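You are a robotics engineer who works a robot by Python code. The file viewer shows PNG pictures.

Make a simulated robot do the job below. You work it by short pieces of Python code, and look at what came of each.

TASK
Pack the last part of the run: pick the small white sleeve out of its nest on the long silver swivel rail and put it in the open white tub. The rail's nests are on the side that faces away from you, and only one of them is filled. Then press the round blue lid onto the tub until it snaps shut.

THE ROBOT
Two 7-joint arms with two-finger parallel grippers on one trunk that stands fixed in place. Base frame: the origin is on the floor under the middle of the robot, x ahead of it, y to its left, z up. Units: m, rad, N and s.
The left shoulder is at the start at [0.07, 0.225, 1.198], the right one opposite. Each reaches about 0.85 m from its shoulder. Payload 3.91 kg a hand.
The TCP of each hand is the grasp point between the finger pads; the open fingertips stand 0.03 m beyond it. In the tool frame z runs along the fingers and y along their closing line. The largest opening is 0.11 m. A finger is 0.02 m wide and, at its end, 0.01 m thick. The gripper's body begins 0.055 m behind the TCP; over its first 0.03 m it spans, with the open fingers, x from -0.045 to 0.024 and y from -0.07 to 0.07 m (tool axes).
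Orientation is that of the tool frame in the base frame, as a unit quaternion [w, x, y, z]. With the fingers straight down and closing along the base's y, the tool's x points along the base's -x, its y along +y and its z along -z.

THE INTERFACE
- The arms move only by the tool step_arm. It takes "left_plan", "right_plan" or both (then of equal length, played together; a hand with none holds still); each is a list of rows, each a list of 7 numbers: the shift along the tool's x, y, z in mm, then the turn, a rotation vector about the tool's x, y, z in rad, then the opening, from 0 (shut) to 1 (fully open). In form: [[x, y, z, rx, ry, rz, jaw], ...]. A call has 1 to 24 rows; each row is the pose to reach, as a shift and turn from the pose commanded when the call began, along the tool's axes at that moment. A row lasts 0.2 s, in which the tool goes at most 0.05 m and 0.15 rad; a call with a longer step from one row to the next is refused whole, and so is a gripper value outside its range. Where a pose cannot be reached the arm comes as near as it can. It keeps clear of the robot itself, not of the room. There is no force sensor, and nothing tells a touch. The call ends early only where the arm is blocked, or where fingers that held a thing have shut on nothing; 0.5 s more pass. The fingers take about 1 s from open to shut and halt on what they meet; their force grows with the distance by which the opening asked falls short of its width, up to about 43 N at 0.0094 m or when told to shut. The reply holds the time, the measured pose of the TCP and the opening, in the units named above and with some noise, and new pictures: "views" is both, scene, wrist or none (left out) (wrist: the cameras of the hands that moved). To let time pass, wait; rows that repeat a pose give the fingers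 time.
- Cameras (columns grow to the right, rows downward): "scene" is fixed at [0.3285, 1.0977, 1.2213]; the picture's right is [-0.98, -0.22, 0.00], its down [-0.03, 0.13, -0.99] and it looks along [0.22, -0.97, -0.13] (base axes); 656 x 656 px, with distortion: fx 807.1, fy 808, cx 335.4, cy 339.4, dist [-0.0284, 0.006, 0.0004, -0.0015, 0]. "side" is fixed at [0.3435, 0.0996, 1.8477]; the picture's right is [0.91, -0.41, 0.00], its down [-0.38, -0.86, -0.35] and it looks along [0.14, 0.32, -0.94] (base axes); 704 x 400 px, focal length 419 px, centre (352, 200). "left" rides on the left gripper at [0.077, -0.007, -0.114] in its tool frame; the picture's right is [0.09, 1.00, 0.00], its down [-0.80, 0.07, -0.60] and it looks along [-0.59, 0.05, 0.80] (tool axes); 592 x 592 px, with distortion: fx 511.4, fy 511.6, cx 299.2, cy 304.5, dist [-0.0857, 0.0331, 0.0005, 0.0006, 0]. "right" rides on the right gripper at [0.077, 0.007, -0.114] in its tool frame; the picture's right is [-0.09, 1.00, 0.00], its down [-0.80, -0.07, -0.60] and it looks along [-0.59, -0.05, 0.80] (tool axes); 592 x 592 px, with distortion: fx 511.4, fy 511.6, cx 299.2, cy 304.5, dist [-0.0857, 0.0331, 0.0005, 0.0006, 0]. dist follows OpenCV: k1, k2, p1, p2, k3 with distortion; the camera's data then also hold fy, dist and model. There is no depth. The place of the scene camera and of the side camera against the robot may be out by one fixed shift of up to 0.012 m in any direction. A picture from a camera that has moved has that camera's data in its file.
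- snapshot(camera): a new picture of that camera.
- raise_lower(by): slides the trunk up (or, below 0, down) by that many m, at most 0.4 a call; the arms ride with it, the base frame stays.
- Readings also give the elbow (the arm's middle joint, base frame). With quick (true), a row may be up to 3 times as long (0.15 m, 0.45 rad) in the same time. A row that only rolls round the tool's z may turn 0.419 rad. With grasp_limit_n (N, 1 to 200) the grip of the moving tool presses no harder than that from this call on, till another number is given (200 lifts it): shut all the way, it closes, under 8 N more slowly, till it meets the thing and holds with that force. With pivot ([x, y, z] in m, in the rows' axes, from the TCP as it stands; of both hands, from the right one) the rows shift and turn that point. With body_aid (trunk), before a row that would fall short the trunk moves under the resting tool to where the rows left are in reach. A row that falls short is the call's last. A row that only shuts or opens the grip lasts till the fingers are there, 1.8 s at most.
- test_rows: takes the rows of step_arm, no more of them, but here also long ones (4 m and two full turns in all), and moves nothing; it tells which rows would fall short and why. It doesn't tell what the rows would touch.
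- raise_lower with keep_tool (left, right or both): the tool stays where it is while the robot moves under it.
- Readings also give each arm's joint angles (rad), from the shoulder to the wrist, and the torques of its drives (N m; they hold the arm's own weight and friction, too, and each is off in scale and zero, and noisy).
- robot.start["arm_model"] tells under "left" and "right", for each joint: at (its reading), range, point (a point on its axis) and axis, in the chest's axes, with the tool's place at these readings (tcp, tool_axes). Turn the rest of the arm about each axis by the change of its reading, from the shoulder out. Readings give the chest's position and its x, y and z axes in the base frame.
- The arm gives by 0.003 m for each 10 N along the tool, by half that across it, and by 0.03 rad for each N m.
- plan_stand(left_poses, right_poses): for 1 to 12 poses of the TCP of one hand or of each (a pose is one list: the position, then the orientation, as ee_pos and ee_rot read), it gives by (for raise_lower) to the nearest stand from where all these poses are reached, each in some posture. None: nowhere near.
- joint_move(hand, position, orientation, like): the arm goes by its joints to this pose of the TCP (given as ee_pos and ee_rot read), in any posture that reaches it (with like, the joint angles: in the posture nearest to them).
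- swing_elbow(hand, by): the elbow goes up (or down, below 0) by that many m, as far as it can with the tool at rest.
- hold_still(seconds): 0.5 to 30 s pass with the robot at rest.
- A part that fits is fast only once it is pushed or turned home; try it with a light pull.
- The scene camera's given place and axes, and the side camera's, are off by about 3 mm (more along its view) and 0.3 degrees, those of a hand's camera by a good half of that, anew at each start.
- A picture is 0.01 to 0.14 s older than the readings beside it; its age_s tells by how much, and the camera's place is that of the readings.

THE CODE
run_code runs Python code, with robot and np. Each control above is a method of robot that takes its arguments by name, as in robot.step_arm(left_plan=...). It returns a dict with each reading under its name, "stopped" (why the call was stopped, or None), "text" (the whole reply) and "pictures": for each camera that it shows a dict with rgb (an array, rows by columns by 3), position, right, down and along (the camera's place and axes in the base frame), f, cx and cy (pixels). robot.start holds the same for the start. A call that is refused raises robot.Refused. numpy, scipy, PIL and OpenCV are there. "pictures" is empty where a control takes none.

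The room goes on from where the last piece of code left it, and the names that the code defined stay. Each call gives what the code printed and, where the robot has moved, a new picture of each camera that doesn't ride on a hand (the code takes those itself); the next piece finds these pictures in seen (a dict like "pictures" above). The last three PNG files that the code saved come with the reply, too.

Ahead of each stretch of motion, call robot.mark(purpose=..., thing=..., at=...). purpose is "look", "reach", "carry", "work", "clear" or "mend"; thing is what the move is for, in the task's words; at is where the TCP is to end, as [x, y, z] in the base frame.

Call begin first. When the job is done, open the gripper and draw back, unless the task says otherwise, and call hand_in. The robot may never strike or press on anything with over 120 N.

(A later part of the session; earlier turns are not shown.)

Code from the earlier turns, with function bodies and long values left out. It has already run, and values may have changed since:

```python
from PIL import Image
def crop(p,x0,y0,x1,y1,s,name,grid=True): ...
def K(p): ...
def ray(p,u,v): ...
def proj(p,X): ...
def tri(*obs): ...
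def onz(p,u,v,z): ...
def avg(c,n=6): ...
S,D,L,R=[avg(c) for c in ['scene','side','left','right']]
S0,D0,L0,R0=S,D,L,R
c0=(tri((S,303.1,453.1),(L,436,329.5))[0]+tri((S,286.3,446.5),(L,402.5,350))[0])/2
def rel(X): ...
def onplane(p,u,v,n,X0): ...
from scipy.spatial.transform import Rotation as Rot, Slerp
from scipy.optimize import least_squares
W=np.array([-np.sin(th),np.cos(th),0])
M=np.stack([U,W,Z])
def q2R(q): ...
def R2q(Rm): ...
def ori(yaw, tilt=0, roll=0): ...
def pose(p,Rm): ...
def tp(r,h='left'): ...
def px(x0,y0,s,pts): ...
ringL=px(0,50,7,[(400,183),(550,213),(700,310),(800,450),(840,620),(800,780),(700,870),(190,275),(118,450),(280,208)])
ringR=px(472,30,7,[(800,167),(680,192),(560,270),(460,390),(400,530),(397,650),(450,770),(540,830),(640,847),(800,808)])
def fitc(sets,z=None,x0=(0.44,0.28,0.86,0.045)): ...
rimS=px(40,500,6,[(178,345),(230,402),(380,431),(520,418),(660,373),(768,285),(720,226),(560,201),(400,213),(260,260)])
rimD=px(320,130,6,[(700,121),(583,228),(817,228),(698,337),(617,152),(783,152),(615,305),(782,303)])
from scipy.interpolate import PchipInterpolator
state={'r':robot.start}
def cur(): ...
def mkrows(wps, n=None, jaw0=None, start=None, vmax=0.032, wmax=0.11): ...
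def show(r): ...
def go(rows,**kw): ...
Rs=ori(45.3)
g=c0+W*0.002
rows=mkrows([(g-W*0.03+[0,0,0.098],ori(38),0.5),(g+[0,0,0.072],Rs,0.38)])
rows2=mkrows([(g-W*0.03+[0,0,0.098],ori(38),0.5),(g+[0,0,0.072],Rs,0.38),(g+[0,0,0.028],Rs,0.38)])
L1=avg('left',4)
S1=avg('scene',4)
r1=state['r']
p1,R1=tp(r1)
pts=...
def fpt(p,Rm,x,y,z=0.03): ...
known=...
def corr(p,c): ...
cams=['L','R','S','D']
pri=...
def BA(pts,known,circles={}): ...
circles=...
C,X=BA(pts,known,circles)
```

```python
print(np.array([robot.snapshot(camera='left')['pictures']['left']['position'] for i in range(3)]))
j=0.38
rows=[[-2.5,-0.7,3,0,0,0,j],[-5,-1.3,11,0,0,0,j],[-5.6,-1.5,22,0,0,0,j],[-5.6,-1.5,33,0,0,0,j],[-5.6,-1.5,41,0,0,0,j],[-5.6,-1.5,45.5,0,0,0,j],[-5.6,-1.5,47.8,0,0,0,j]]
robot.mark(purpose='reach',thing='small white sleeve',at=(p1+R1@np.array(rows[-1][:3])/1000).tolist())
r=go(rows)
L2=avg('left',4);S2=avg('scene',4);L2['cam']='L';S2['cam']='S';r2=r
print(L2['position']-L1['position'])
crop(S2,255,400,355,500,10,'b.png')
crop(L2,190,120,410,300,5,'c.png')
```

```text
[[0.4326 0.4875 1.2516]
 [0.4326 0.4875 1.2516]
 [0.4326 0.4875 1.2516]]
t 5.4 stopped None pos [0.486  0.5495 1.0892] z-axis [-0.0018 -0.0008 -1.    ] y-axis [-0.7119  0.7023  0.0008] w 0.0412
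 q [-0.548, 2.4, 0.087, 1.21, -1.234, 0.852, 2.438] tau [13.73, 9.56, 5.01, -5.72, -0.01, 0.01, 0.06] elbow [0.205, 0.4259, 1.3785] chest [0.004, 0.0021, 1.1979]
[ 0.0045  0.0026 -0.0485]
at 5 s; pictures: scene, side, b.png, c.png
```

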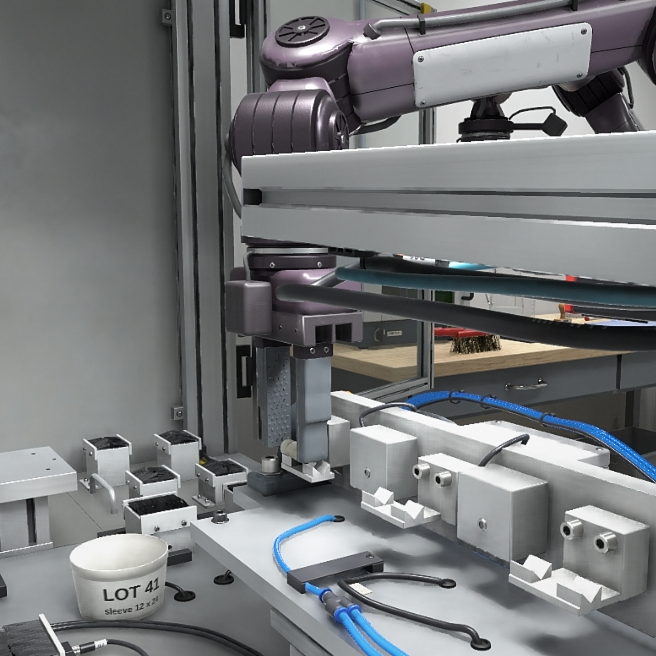

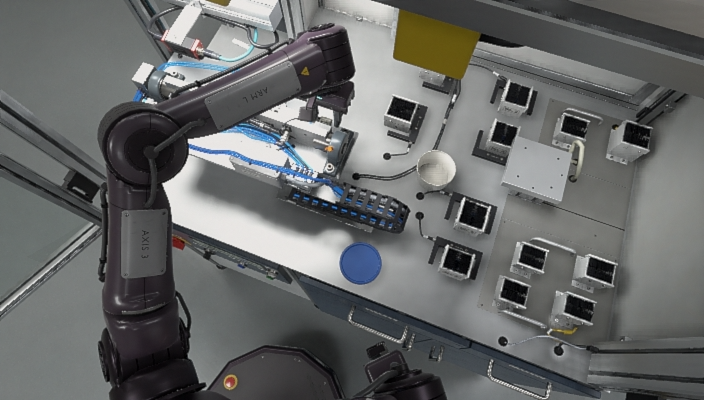

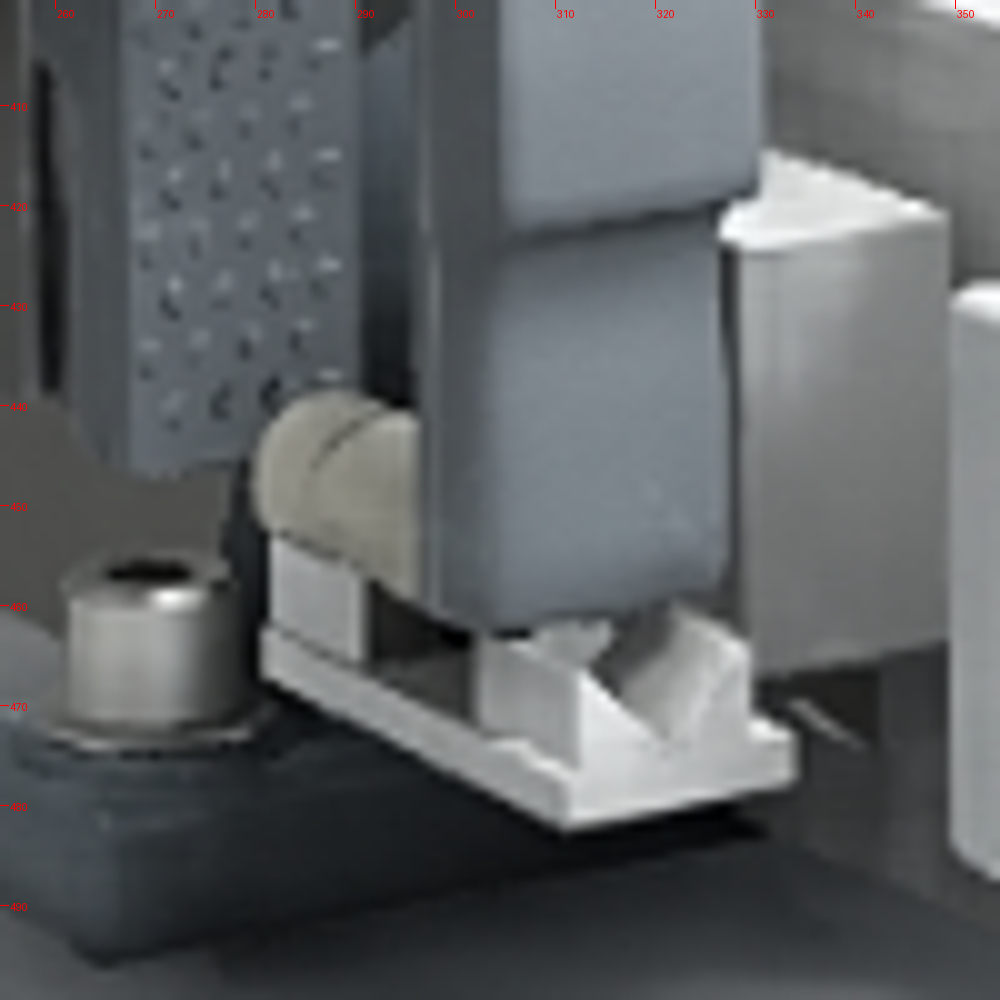

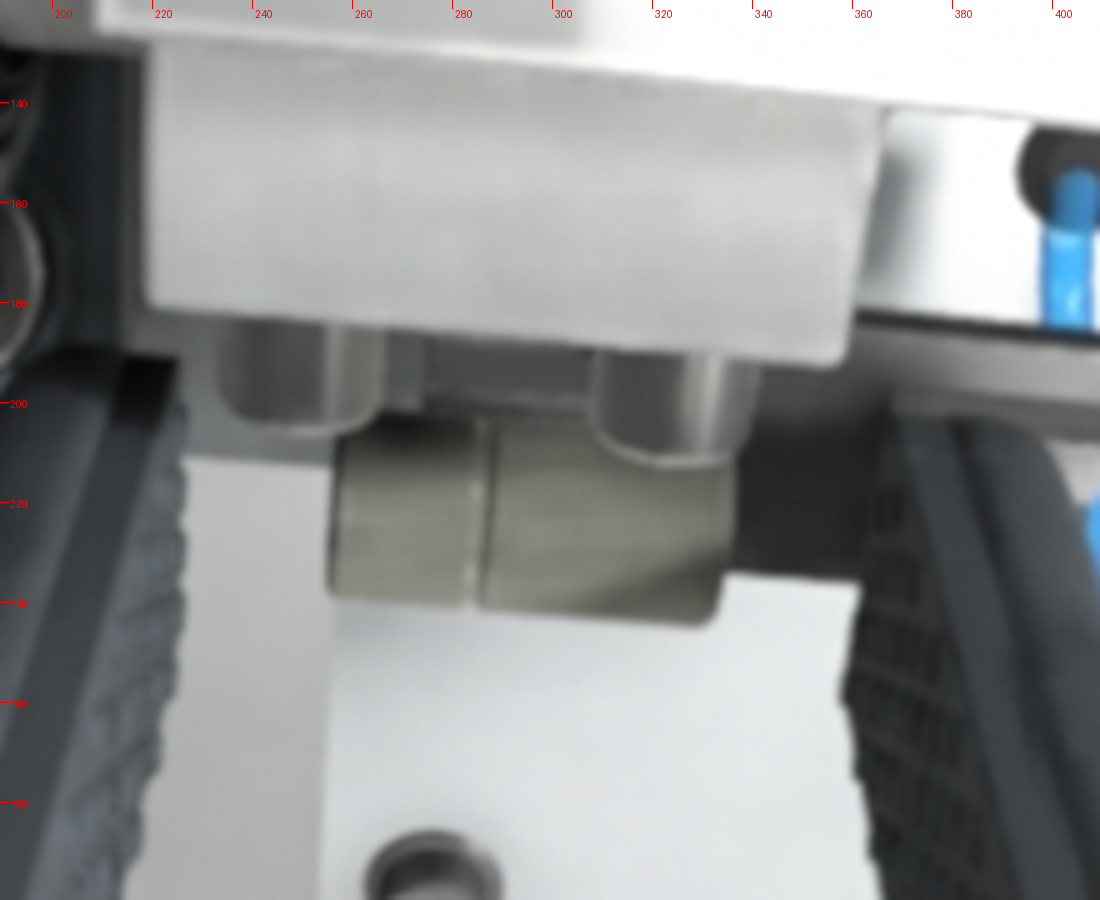

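```python
r=go([[0,0,0,0,0,0,0.0]],grasp_limit_n=18)
r3=r
L3=avg('left',3);L3['cam']='L'
crop(L3,190,120,410,300,5,'c.png')
crop(D0,270,150,430,250,10,'a.png')
crop(L0,60,130,280,360,5,'b.png')
def cp(p): return corr(p,C[p['cam']])
for q in [(400,212),(413,250),(433,256),(478,367),(187,200),(180,233),(157,236),(112,338)]:
    Xq=onplane(cp(L1),*q,R1[:,0],p1+R1[:,0]*0.010); print(q,(R1.T@(Xq-p1)*1000).round(1))
```

```text
t 7.0 stopped None pos [0.4865 0.5498 1.0905] z-axis [-0.0011 -0.0026 -1.    ] y-axis [-0.7124  0.7017 -0.0011] w 0.0236
 q [-0.548, 2.4, 0.087, 1.204, -1.236, 0.857, 2.435] tau [13.22, 10.11, 4.75, -6.04, 0.07, -0.06, -0.01] elbow [0.2035, 0.4268, 1.3774] chest [0.0038, 0.002, 1.1979]
(400, 212) [10.  29.9 24.1]
(413, 250) [10.  29.7  2.4]
(433, 256) [10.  34.4  0.1]
(478, 367) [ 10.   34.4 -40.5]
(187, 200) [ 10.  -31.2  21.8]
(180, 233) [ 10.  -29.7   2.7]
(157, 236) [ 10.  -34.9   0.4]
(112, 338) [ 10.  -34.8 -38.5]
at 7 s; pictures: scene, side, c.png, a.png, b.png
```

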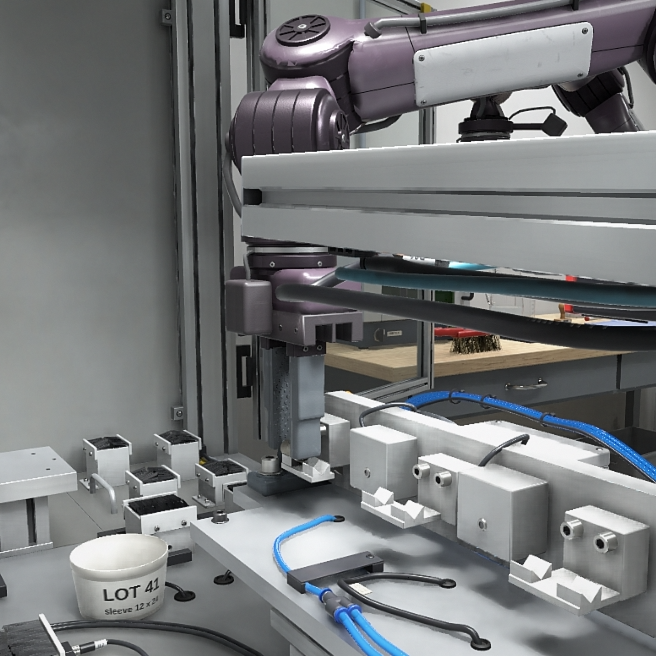

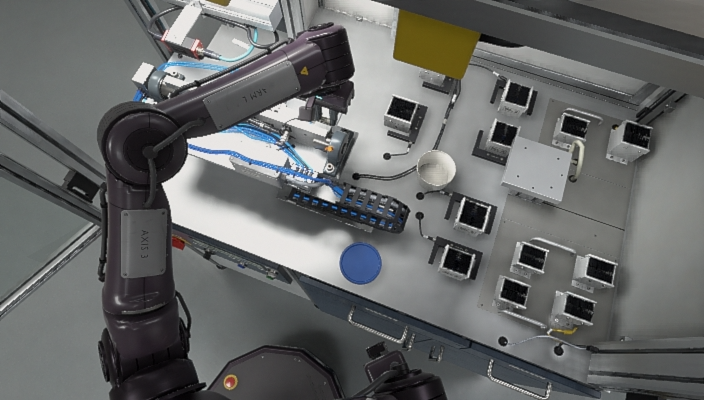

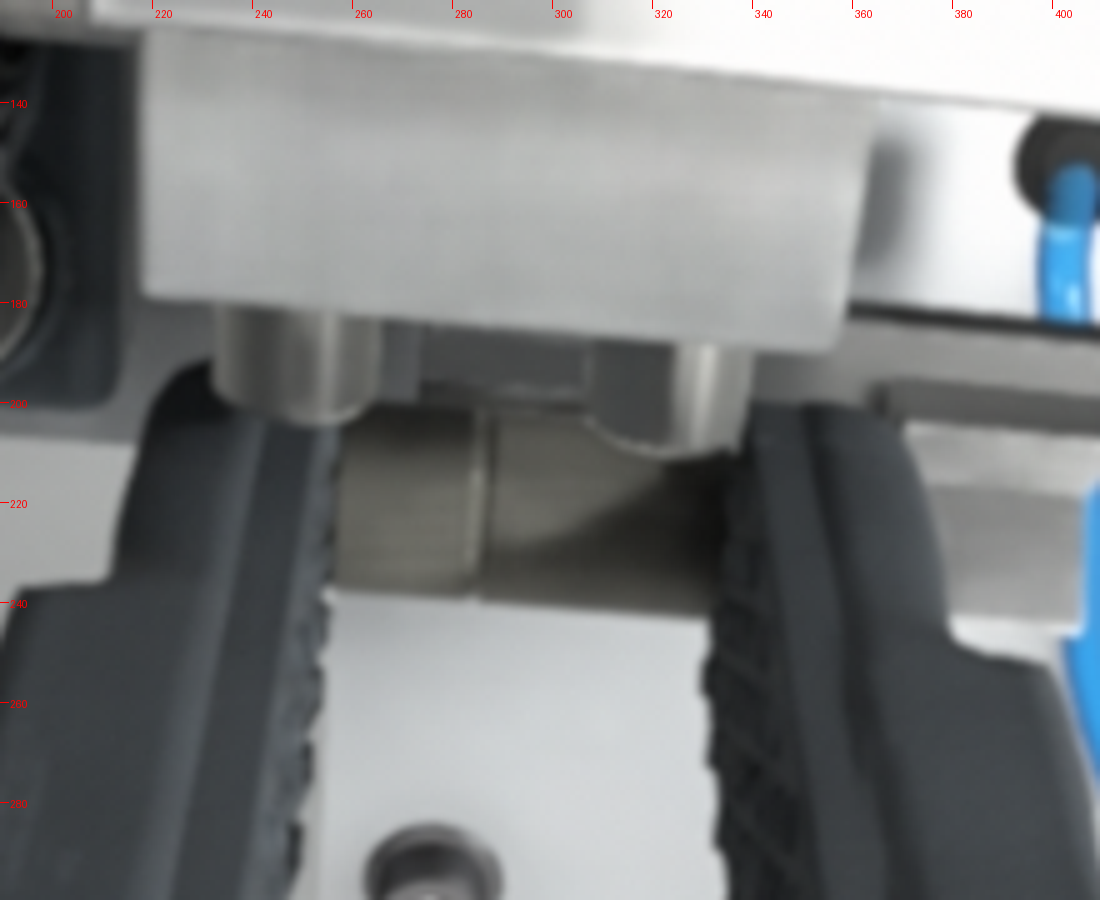

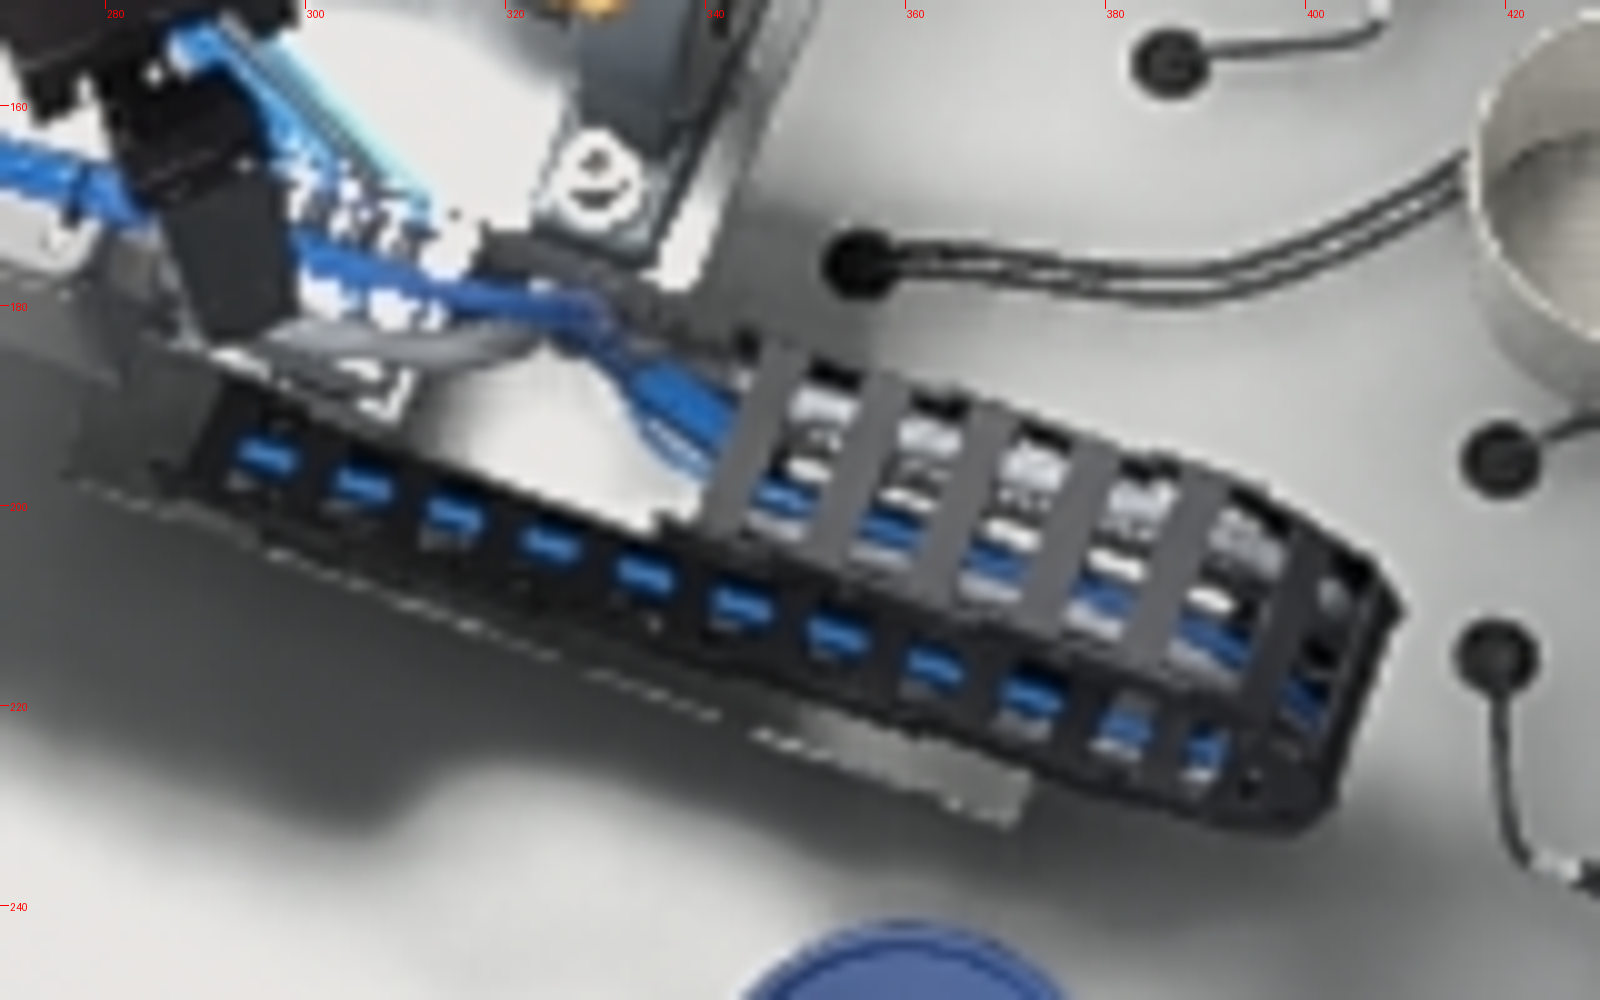

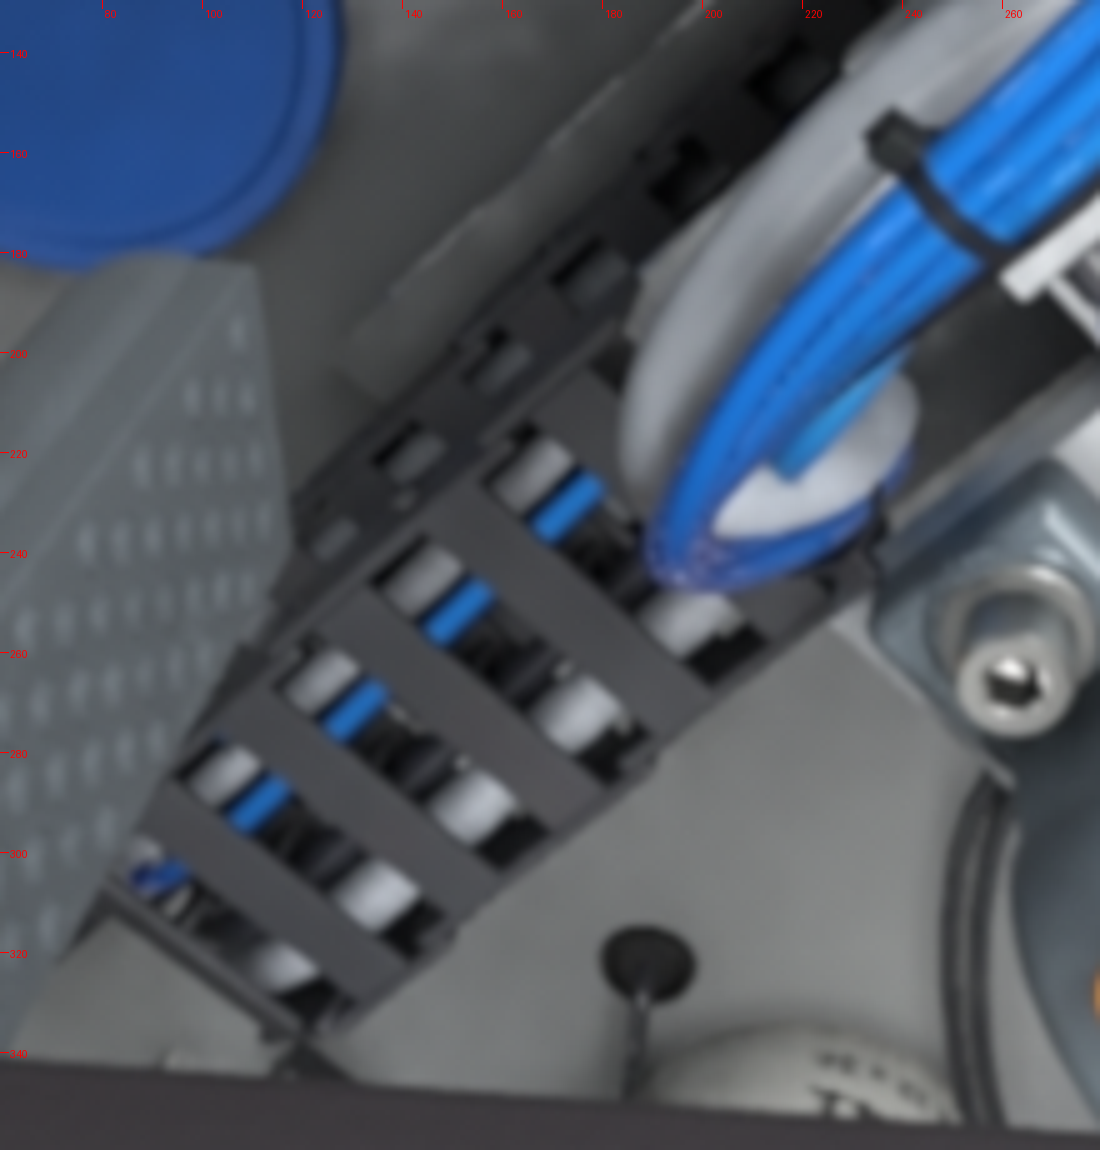

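```python
Dc,L0c,Sc,L1c,Rc=cp(D0),cp(L0),cp(S0),cp(L1),cp(R0)
def m(X): return (M@X).round(3)
for d,l in zip([(352,189.5),(362.5,192),(373,195),(383.5,198),(394,202.5)],[(197,254),(175,271.5),(154,290.5),(135,308),(116,323)]):
    Xq,e=tri((Dc,*d),(L0c,*l));print('chain',Xq,m(Xq),round(e[0],4))
zc=0.975
for q in [(345,183),(339,203),(391,196.5),(385,218)]: print('chain top',m(onz(Dc,*q,zc)))
print('chain end',m(onz(Dc,409.5,210,0.92)),m(onz(Dc,402,230,0.92)))
Xq,e=tri((Dc,329,180.5),(L0c,193,243));print('blue cable',m(Xq),e)
print('tub',m(X['tub'][:3]),'lid',m(X['lidring'][:3]),'rail',m(X['rail']),m(X['bscrew']),m(X['bscrew2']))
for q in [(358,133),(339,178),(345,104)]: print('plate',m(onz(Dc,*q,1.017)))
Xq,e=tri((Dc,463,197),(Sc,195.5,505));print('box5',m(Xq),e)
Xq,e=tri((Dc,393,95),(L1c,88,328));print('box',m(Xq),e)
Xq,e=tri((Dc,501,181),(Sc,77,471));print('stand',m(Xq),e)
Xq,e=tri((Dc,518,136),(Sc,77,471));print('stand',m(Xq),e)
for q in [(463,197),(457,221),(490,205),(495,119),(488,141),(393,95),(385,116),(410,124),(418,103),(446,244),(441,268)]: print('boxes',q,m(onz(Dc,*q,0.91)))
crop(seen['scene'],200,0,500,380,3,'a.png')
crop(S0,400,0,656,160,5,'b.png')
```

```text
chain [0.4828 0.4059 0.9828] [0.058 0.628 0.983] 0.0001
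chain [0.5004 0.3903 0.9822] [0.081 0.629 0.982] 0.0016
chain [0.5181 0.374  0.9829] [0.105 0.63  0.983] 0.0018
chain [0.5358 0.3582 0.9827] [0.129 0.632 0.983] 0.0021
chain [0.5531 0.3405 0.9804] [0.154 0.631 0.98 ] 0.0015
chain top [0.036 0.64  0.975]
chain top [0.041 0.591 0.975]
chain top [0.143 0.646 0.975]
chain top [0.147 0.594 0.975]
chain end [0.192 0.65  0.92 ] [0.19  0.598 0.92 ]
blue cable [0.016 0.603 1.051] [0.0018607616981160676, 0.0018607616981160112]
tub [0.219 0.783 0.905] lid [0.122 0.509 0.856] rail [-0.02   0.692  1.093] [0.003 0.729 1.043] [0.002 0.64  1.041]
plate [0.028 0.747 1.017]
plate [0.027 0.631 1.017]
plate [-0.026  0.806  1.017]
box5 [0.285 0.698 0.927] [0.024778904659438633, 0.02477890465943871]
box [0.071 0.86  1.016] [0.007362658569163176, 0.007362658569163279]
stand [0.367 0.782 0.949] [0.0005387565591218983, 0.000538756559121689]
stand [0.345 0.828 0.989] [0.04877361736362763, 0.048773617363627564]
boxes (463, 197) [0.301 0.729 0.91 ]
boxes (457, 221) [0.303 0.667 0.91 ]
boxes (490, 205) [0.365 0.732 0.91 ]
boxes (495, 119) [0.32  0.963 0.91 ]
boxes (488, 141) [0.319 0.895 0.91 ]
boxes (393, 95) [0.055 0.94  0.91 ]
boxes (385, 116) [0.056 0.873 0.91 ]
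boxes (410, 124) [0.122 0.873 0.91 ]
boxes (418, 103) [0.123 0.94  0.91 ]
boxes (446, 244) [0.295 0.605 0.91 ]
boxes (441, 268) [0.3   0.549 0.91 ]
at 7 s; pictures: a.png, b.png
```

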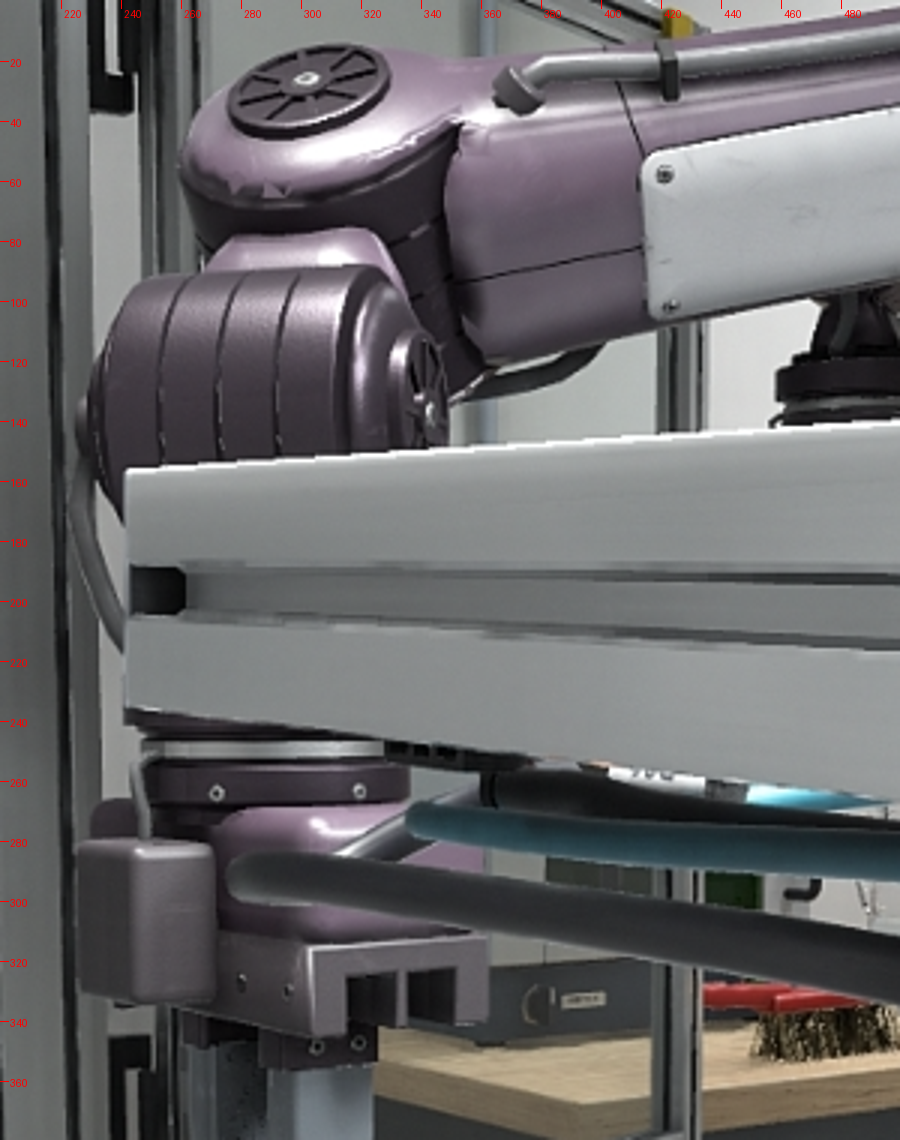

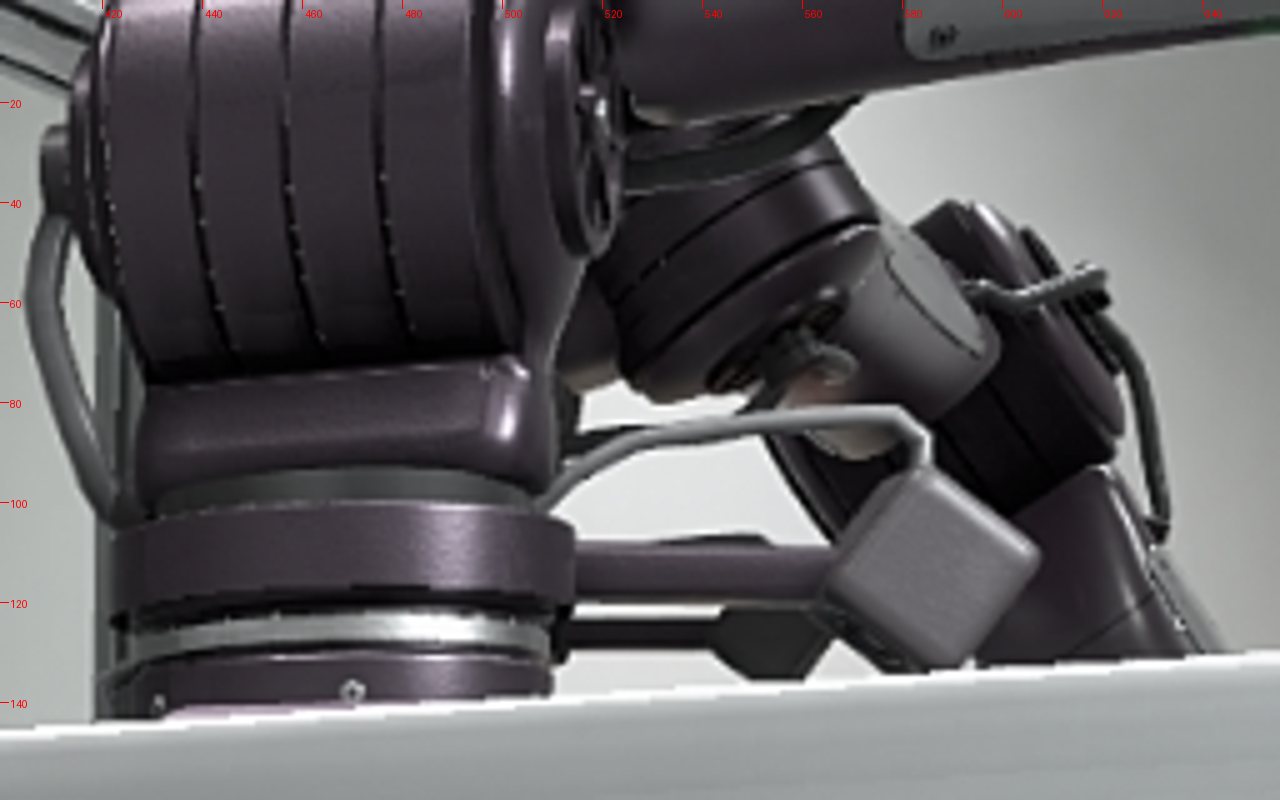

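```python
AM=robot.start['arm_model']['left']
qa=np.array(AM['at']);PT=np.array(AM['point']);AX=np.array(AM['axis']);AX/=np.linalg.norm(AX,axis=1)[:,None];RG=np.array(AM['range'])
CA=np.array(robot.start['chest axes']).T;CP=np.array(robot.start['chest position'])
def rod(a,t):
    Kx=np.array([[0,-a[2],a[1]],[a[2],0,-a[0]],[-a[1],a[0],0]]);return np.eye(3)+np.sin(t)*Kx+(1-np.cos(t))*Kx@Kx
def fk(q,dz=0):
    Rr=CA.copy();t=CP+[0,0,dz];J=[];A=[]
    for i in range(7):
        J.append(Rr@PT[i]+t);A.append(Rr@AX[i]);Ri=rod(AX[i],q[i]-qa[i]);t=t+Rr@(PT[i]-Ri@PT[i]);Rr=Rr@Ri
    return Rr@np.array(AM['tcp'])+t,Rr@np.array(AM['tool_axes']).T,np.array(J),np.array(A)
qn=np.array(r3['left_joint angles']); print(fk(qn)[0],fk(qn)[1],fk(qn)[2][3])
boxes={'chain':([0.03,0.585,0.85],[0.18,0.648,0.992]),'chainend':([0.15,0.585,0.85],[0.197,0.652,0.965]),'chainlow':([-0.1,0.575,0.85],[0.15,0.652,0.885]),'plate':([-0.45,0.62,0.85],[0.03,0.75,1.02]),'plate2':([-0.45,0.62,0.85],[-0.025,0.81,1.025]),
'bearing':([-0.015,0.63,1.0],[0.017,0.74,1.085]),'rail':([-0.42,0.67,1.0],[-0.018,0.74,1.10]),'cab':([-0.1,0.565,0.95],[0.022,0.625,1.07]),'cab2':([-0.42,0.55,0.9],[-0.03,0.67,1.11]),
'b5':([0.298,0.665,0.85],[0.37,0.735,0.915]),'b1':([0.053,0.87,0.85],[0.125,0.94,0.915]),'b3':([0.318,0.893,0.85],[0.39,0.965,0.915]),'b6':([0.293,0.547,0.85],[0.365,0.61,0.915]),'stand':([0.365,0.78,0.85],[0.49,0.91,0.955]),
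'beam':([-0.5,0.77,1.17],[-0.155,0.84,1.27]),'cam':([-0.42,0.69,1.17],[-0.19,0.8,1.27]),'post':([-0.5,0.42,0.85],[-0.43,0.5,1.8]),'top':([-0.5,0.42,1.6],[0.7,0.53,1.8])}
BL=np.array([b[0] for b in boxes.values()]);BH=np.array([b[1] for b in boxes.values()]);BN=list(boxes)
def handsph(p,Rm,wd=0.03):
    s=[((0.086,-0.007,-0.126),0.028,'camera')]
    s+=[((x,y,z),0.003,'body') for x in(-0.022,0.024) for y in(-0.07,0,0.07) for z in(-0.057,-0.085)]
    s+=[((-0.047,y,z),0.003,'body') for y in(-0.03,0.03) for z in(-0.06,-0.11)]
    s+=[((0,0,z),0.04,'flange') for z in(-0.11,-0.14)]
    s+=[((x,sg*(wd/2+0.01),z),0.002,'finger') for x in(-0.01,0.01) for sg in(-1,1) for z in(0.028,0,-0.03)]
    return [(p+Rm@np.array(a),r,n) for a,r,n in s]
def clear(q,dz=0,wd=0.03,arm_only=False):
    p,Rm,J,A=fk(q,dz); s=[] if arm_only else handsph(p,Rm,wd)
    s+=[(J[1]+(J[3]-J[1])*t,0.06,'upper') for t in np.linspace(0.3,1,5)]+[(J[3]+A[3]*k,0.058,'elbow') for k in(-0.03,0.03)]
    s+=[(J[3]+(J[4]-J[3])*t,0.05,'fore') for t in np.linspace(0,1,9)]+[(J[4]+A[4]*k,0.045,'j5') for k in(-0.02,0.02)]+[(J[5],0.055,'j6')]
    Pm=np.array([M@a for a,_,_ in s]);rr=np.array([b for _,b,_ in s])
    d=np.linalg.norm(np.maximum(0,np.maximum(BL[None]-Pm[:,None],Pm[:,None]-BH[None])),axis=2)-rr[:,None]
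    i,k=np.unravel_index(d.argmin(),d.shape);return round(float(d[i,k]),3),s[i][2],BN[k]
def ik(p,Rm,q0,dz=0,it=60,mg=0.03):
    q=np.array(q0,float)
    for _ in range(it):
        a,B,J,A=fk(q,dz);e=np.r_[p-a,Rot.from_matrix(Rm@B.T).as_rotvec()*0.3]
        if np.linalg.norm(e)<1e-4:break
        Jc=np.vstack([np.cross(A,a-J).T,A.T*0.3]);free=np.ones(7)
        for _ in range(3):
            Jf=Jc*free;dq=Jf.T@np.linalg.solve(Jf@Jf.T+1e-4*np.eye(6),e)
            bad=((q+dq<RG[:,0]+mg)&(dq<0)&(q<=RG[:,0]+mg+1e-6))|((q+dq>RG[:,1]-mg)&(dq>0)&(q>=RG[:,1]-mg-1e-6))
            if not bad.any():break
            free[bad]=0
        dq*=min(1,0.2/np.abs(dq).max());q=np.clip(q+dq,RG[:,0]+mg,RG[:,1]-mg)
    return q,np.linalg.norm(e)
def track(q,poses,dz0=0,dz1=None,n=8,wd=0.03):
    out=[];dz1=dz0 if dz1 is None else dz1
    for k,(p,Rm) in enumerate(poses):
        a,B,_,_=fk(q,dz0 if k==0 else dz1);rv=Rot.from_matrix(B.T@Rm).as_rotvec()
        for t in np.arange(1,n+1)/n:
            dz=dz0+(dz1-dz0)*t if k==0 else dz1
            q,e=ik(a+(p-a)*t,B@Rot.from_rotvec(rv*t).as_matrix(),q,dz);out.append((q,e,clear(q,dz,wd)))
    return out
o=track(robot.start['left_joint angles'],[fk(r1['left_joint angles'])[:2]]);print(o[-1],r1['left_joint angles'])
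tub=X['tub'][:3].copy()
for dz in [0,-0.05,-0.1,-0.15]:
  for yaw in [0,-15]:
    for tilt in [20,30,40]:
        Rm=ori(yaw,tilt);tip=np.array([tub[0]+0.01,tub[1],0.865])
        o=track(qn,[(tip+[-0.03,0,0.2],Rm),(tip-Rm[:,2]*0.03,Rm)],0,dz)
        print(dz,yaw,tilt,o[-1][0].round(2),round(o[-1][1],4),o[-1][2],clear(o[-1][0],dz,arm_only=True))
```

```text
[0.4825 0.5471 1.0922] [[-0.7003 -0.7139  0.0033]
 [-0.7139  0.7003 -0.0005]
 [-0.002  -0.0027 -1.    ]] [0.2033 0.4256 1.3767]
(array([-0.5131,  2.4738,  0.0639,  1.1378, -1.3474,  0.9451,  2.3272]), np.float64(2.13862969373242e-05), (0.01, 'finger', 'rail')) [-0.503, 2.491, 0.028, 1.155, -1.304, 0.97, 2.356]
0 0 20 [-1.12  2.54  0.37  1.18 -0.41  0.4   2.38] 0.0436 (-0.011, 'camera', 'chain') (0.058, 'j6', 'chain')
0 0 30 [-1.12  2.54  0.29  1.23 -0.24  0.25  2.45] 0.0229 (-0.011, 'camera', 'chain') (0.035, 'j6', 'chain')
0 0 40 [-1.12  2.54  0.2   1.31 -0.06  0.06  2.51] 0.0119 (-0.014, 'camera', 'chain') (0.006, 'j6', 'chain')
0 -15 20 [-1.12  2.54  0.31  1.15 -0.31  0.5   2.17] 0.044 (0.013, 'camera', 'chain') (0.051, 'fore', 'bearing')
0 -15 30 [-1.12  2.54  0.21  1.19 -0.07  0.38  2.28] 0.0256 (0.015, 'camera', 'chain') (0.023, 'fore', 'bearing')
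0 -15 40 [-1.12  2.54  0.09  1.25  0.18  0.22  2.36] 0.0188 (-0.011, 'fore', 'bearing') (-0.011, 'fore', 'bearing')
-0.05 0 20 [-1.12  2.54  0.49  1.08 -0.58  0.47  2.27] 0.0247 (-0.0, 'camera', 'chain') (0.051, 'fore', 'cab2')
-0.05 0 30 [-1.12  2.52  0.44  1.15 -0.42  0.33  2.35] 0.0 (0.002, 'camera', 'chain') (0.033, 'fore', 'bearing')
-0.05 0 40 [-1.09  2.41  0.43  1.31 -0.29  0.09  2.32] 0.0 (-0.007, 'camera', 'chain') (0.002, 'fore', 'bearing')
-0.05 -15 20 [-1.12  2.54  0.43  1.05 -0.47  0.59  2.07] 0.0245 (0.025, 'camera', 'chain') (0.043, 'fore', 'bearing')
-0.05 -15 30 [-1.12  2.53  0.31  1.09 -0.19  0.5   2.21] 0.0 (0.017, 'fore', 'bearing') (0.017, 'fore', 'bearing')
-0.05 -15 40 [-1.12  2.36  0.42  1.22 -0.15  0.3   2.08] 0.0 (-0.019, 'fore', 'bearing') (-0.019, 'fore', 'bearing')
-0.1 0 20 [-1.12  2.54  0.64  0.98 -0.8   0.5   2.12] 0.0142 (0.006, 'camera', 'chain') (0.021, 'elbow', 'cab2')
-0.1 0 30 [-1.07  2.45  0.6   1.15 -0.63  0.33  2.21] 0.0 (0.002, 'camera', 'chain') (0.011, 'fore', 'cab2')
-0.1 0 40 [-0.96  2.4   0.43  1.34 -0.37  0.14  2.31] 0.0 (-0.007, 'camera', 'chain') (-0.005, 'fore', 'cab2')
-0.1 -15 20 [-1.12  2.54  0.58  0.94 -0.7   0.63  1.9 ] 0.014 (0.02, 'fore', 'cab2') (0.02, 'fore', 'cab2')
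-0.1 -15 30 [-1.07  2.45  0.53  1.09 -0.49  0.51  2.  ] 0.0 (0.004, 'fore', 'cab2') (0.004, 'fore', 'cab2')
-0.1 -15 40 [-1.    2.34  0.45  1.26 -0.26  0.35  2.05] 0.0 (-0.025, 'fore', 'bearing') (-0.025, 'fore', 'bearing')
-0.15 0 20 [-1.12  2.54  0.82  0.88 -1.02  0.48  1.96] 0.0122 (-0.006, 'elbow', 'cab2') (-0.006, 'elbow', 'cab2')
-0.15 0 30 [-1.12  2.38  0.94  1.07 -0.93  0.26  1.98] 0.0 (-0.027, 'fore', 'cab2') (-0.027, 'fore', 'cab2')
-0.15 0 40 [-0.86  2.4   0.42  1.35 -0.45  0.21  2.31] 0.0 (-0.02, 'fore', 'cab2') (-0.02, 'fore', 'cab2')
-0.15 -15 20 [-1.12  2.54  0.77  0.84 -0.96  0.62  1.71] 0.013 (-0.008, 'fore', 'cab2') (-0.008, 'fore', 'cab2')
-0.15 -15 30 [-1.12  2.38  0.89  1.   -0.86  0.45  1.73] 0.0 (-0.03, 'fore', 'cab2') (-0.03, 'fore', 'cab2')
-0.15 -15 40 [-0.89  2.34  0.44  1.27 -0.35  0.4   2.04] 0.0 (-0.037, 'fore', 'cab2') (-0.037, 'fore', 'cab2')
at 7 s; pictures: none, as the robot has not moved
```

```python
rng=np.random.default_rng(0)
def margin(q): return float(np.minimum(q-RG[:,0],RG[:,1]-q).min())
def sols(p,Rm,dz=0,n=30,wd=0.03):
    out=[]
    for i in range(n):
        q,e=ik(p,Rm,rng.uniform(RG[:,0],RG[:,1]),dz,it=80)
        if e<3e-4: out.append(q)
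    return sorted(out,key=lambda q:q[0])
for dz in [0,-0.05]:
  for yaw,tilt in [(-10,10),(-10,15),(-10,20)]:
    Rm=ori(yaw,tilt);tip=np.array([tub[0]+0.007,tub[1],0.865])
    print('dz',dz,yaw,tilt)
    for q in sols(tip-Rm[:,2]*0.03,Rm,dz,n=24)[::2]: print('  ',q.round(2),round(margin(q),2),fk(q,dz)[2][3].round(2),clear(q,dz),clear(q,dz,arm_only=True))
lid=X['lidring'][:3].copy()
for yaw,tilt in [(30,15),(45,20)]:
    Rm=ori(yaw,tilt);tip=np.array([lid[0],lid[1],0.85]);print('lid',yaw,tilt)
    for q in sols(tip-Rm[:,2]*0.03,Rm,0,n=24): print('  ',q.round(2),round(margin(q),2),fk(q)[2][3].round(2),clear(q,0,0.11),clear(q,0,arm_only=True))
```

```text
dz 0 -10 10
code16:43: RuntimeWarning: divide by zero encountered in scalar divide
  dq*=min(1,0.2/np.abs(dq).max());q=np.clip(q+dq,RG[:,0]+mg,RG[:,1]-mg)
   [ 1.06  0.24  0.22  0.59 -0.03 -1.5  -0.47] 0.51 [0.33 0.3  1.07] (0.008, 'fore', 'cab') (0.008, 'fore', 'cab')
   [ 1.37  0.2   0.38  0.08  0.74 -1.19 -1.2 ] 0.04 [0.36 0.29 1.16] (0.043, 'elbow', 'cab2') (0.043, 'elbow', 'cab2')
dz 0 -10 15
   [ 1.18  0.12  0.43  0.47  0.87 -1.28 -1.37] 0.43 [0.35 0.27 1.1 ] (0.036, 'camera', 'chain') (0.051, 'j5', 'chain')
   [ 1.38  0.41 -0.4   0.06 -1.03 -0.88  0.54] 0.03 [0.35 0.34 1.16] (0.019, 'fore', 'bearing') (0.019, 'fore', 'bearing')
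   [ 1.52  0.33 -2.23  0.21 -1.02  0.67  1.56] 0.17 [0.36 0.31 1.17] (0.036, 'camera', 'chain') (0.039, 'elbow', 'cab2')
   [ 1.64  0.43 -2.41  0.51 -0.83  0.68  1.82] 0.16 [0.35 0.34 1.2 ] (0.035, 'elbow', 'cab2') (0.035, 'elbow', 'cab2')
dz 0 -10 20
   [ 0.87  0.17  0.38  0.89 -0.08 -1.47 -0.49] 0.54 [0.31 0.28 1.02] (0.002, 'fore', 'chain') (0.002, 'fore', 'chain')
   [ 0.89  0.24  0.36  0.83 -0.48 -1.43 -0.12] 0.58 [0.31 0.3  1.03] (-0.016, 'fore', 'cab') (-0.016, 'fore', 'cab')
   [ 0.91  0.13  0.37  0.86  0.34 -1.45 -0.88] 0.53 [0.32 0.27 1.03] (0.01, 'fore', 'chain') (0.01, 'fore', 'chain')
   [ 1.2   0.51 -0.43  0.42 -1.17 -0.78  0.77] 0.3 [0.32 0.36 1.12] (-0.015, 'fore', 'cab2') (-0.015, 'fore', 'cab2')
   [ 1.25  0.52 -0.6   0.38 -1.19 -0.64  0.85] 0.28 [0.33 0.36 1.13] (-0.009, 'fore', 'cab2') (-0.009, 'fore', 'cab2')
   [ 1.52  0.15  1.8   0.4   1.18 -0.06 -2.33] 0.29 [0.36 0.29 1.18] (0.03, 'camera', 'chain') (0.066, 'fore', 'cab')
   [ 1.61  0.58 -2.06  0.64 -0.92  0.39  1.65] 0.5 [0.33 0.37 1.2 ] (0.02, 'elbow', 'cab2') (0.02, 'elbow', 'cab2')
dz -0.05 -10 10
   [ 1.1   0.27  0.24  0.64 -0.31 -1.6  -0.22] 0.4 [0.34 0.31 1.03] (-0.002, 'fore', 'cab') (-0.002, 'fore', 'cab')
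   [ 1.19  0.19  0.17  0.51  0.62 -1.55 -1.04] 0.46 [0.35 0.28 1.06] (0.026, 'fore', 'chain') (0.026, 'fore', 'chain')
   [ 1.25  0.36  0.12  0.36 -0.8  -1.45  0.24] 0.33 [0.34 0.33 1.08] (-0.022, 'fore', 'cab') (-0.022, 'fore', 'cab')
   [ 1.43  0.39 -0.1   0.08 -0.88 -1.25  0.34] 0.05 [0.35 0.34 1.13] (0.002, 'elbow', 'cab2') (0.002, 'elbow', 'cab2')
dz -0.05 -10 15
   [ 0.99  0.21  0.3   0.83 -0.1  -1.6  -0.43] 0.4 [0.33 0.29 1.  ] (-0.007, 'fore', 'chain') (-0.007, 'fore', 'chain')
   [ 1.    0.2   0.27  0.83  0.13 -1.6  -0.63] 0.4 [0.33 0.29 1.01] (-0.003, 'fore', 'chain') (-0.003, 'fore', 'chain')
   [ 1.12  0.35  0.24  0.58 -0.88 -1.47  0.29] 0.54 [0.33 0.33 1.04] (-0.03, 'fore', 'cab') (-0.03, 'fore', 'cab')
   [ 1.24  0.42  0.02  0.38 -1.07 -1.28  0.52] 0.35 [0.34 0.35 1.08] (-0.034, 'fore', 'cab') (-0.034, 'fore', 'cab')
dz -0.05 -10 20
   [ 0.95  0.15  0.31  0.92  0.38 -1.56 -0.89] 0.44 [0.32 0.27 0.99] (-0.01, 'fore', 'chain') (-0.01, 'fore', 'chain')
   [ 1.05  0.12  0.31  0.8   0.8  -1.5  -1.27] 0.51 [0.34 0.27 1.01] (0.007, 'fore', 'chain') (0.007, 'fore', 'chain')
   [ 1.55  0.11  1.5   0.4   1.3  -0.3  -2.21] 0.16 [0.37 0.28 1.14] (0.03, 'camera', 'chain') (0.058, 'fore', 'cab')
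   [ 1.74  0.6  -2.15  0.72 -0.97  0.44  1.69] 0.42 [0.33 0.38 1.18] (0.005, 'elbow', 'cab2') (0.005, 'elbow', 'cab2')
   [ 1.83  0.58 -2.4   0.8  -0.79  0.55  1.88] 0.17 [0.32 0.38 1.2 ] (0.023, 'elbow', 'cab2') (0.023, 'elbow', 'cab2')
lid 30 15
   [-0.84  2.54  0.36  2.12 -0.73 -0.08 -2.96] 0.03 [0.27 0.39 1.35] (0.038, 'finger', 'chainlow') (0.085, 'j6', 'cab')
   [-0.84  2.54  0.36  2.12 -0.73 -0.08 -2.96] 0.03 [0.27 0.39 1.35] (0.038, 'finger', 'chainlow') (0.085, 'j6', 'cab')
   [-0.84  2.54  0.36  2.12 -0.73 -0.08 -2.96] 0.03 [0.27 0.39 1.35] (0.038, 'finger', 'chainlow') (0.085, 'j6', 'cab')
   [-0.05  0.2  -0.04  2.15  0.18 -1.87  0.44] 0.13 [0.08 0.28 0.9 ] (0.038, 'finger', 'chainlow') (0.085, 'j6', 'cab')
   [-0.05  0.22 -0.06  2.15  0.22 -1.88  0.41] 0.13 [0.08 0.29 0.9 ] (0.038, 'finger', 'chainlow') (0.085, 'j6', 'cab')
lid 45 20
   [-0.95  2.54  0.53  2.11 -0.94 -0.18 -2.63] 0.03 [0.29 0.39 1.33] (0.055, 'finger', 'chainlow') (0.109, 'j6', 'chain')
   [-0.02 -0.    0.15  2.13 -0.69 -1.9   1.27] 0.11 [0.08 0.23 0.9 ] (0.055, 'finger', 'chainlow') (0.094, 'j5', 'cab')
   [ 0.06  0.57 -0.42  2.13  0.7  -1.9   0.61] 0.11 [0.1  0.38 0.94] (0.055, 'finger', 'chainlow') (0.109, 'j6', 'chain')
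   [ 0.06 -0.2   0.32  2.09 -1.1  -1.98  1.45] 0.03 [0.11 0.17 0.9 ] (0.055, 'finger', 'chainlow') (0.082, 'fore', 'cab')
   [ 0.06 -0.2   0.32  2.09 -1.1  -1.98  1.45] 0.03 [0.11 0.17 0.9 ] (0.055, 'finger', 'chainlow') (0.082, 'fore', 'cab')
   [ 0.07  0.57 -0.43  2.13  0.71 -1.9   0.61] 0.1 [0.11 0.38 0.94] (0.055, 'finger', 'chainlow') (0.109, 'j6', 'chain')
   [ 0.19  0.7  -0.62  2.1   1.02 -1.96  0.48] 0.05 [0.13 0.41 0.97] (0.055, 'finger', 'chainlow') (0.086, 'elbow', 'cab2')
   [ 1.63  0.95 -1.89  2.05 -1.43 -0.42 -2.81] 0.03 [0.26 0.46 1.2 ] (0.019, 'elbow', 'cab2') (0.019, 'elbow', 'cab2')
   [ 1.82  0.89 -2.11  2.07 -1.32 -0.35 -2.78] 0.15 [0.27 0.45 1.24] (0.049, 'elbow', 'cab2') (0.049, 'elbow', 'cab2')
   [ 2.01  0.79 -2.36  2.09 -1.16 -0.27 -2.72] 0.21 [0.28 0.43 1.28] (0.055, 'finger', 'chainlow') (0.086, 'fore', 'cab2')
at 7 s; pictures: none, as the robot has not moved
```

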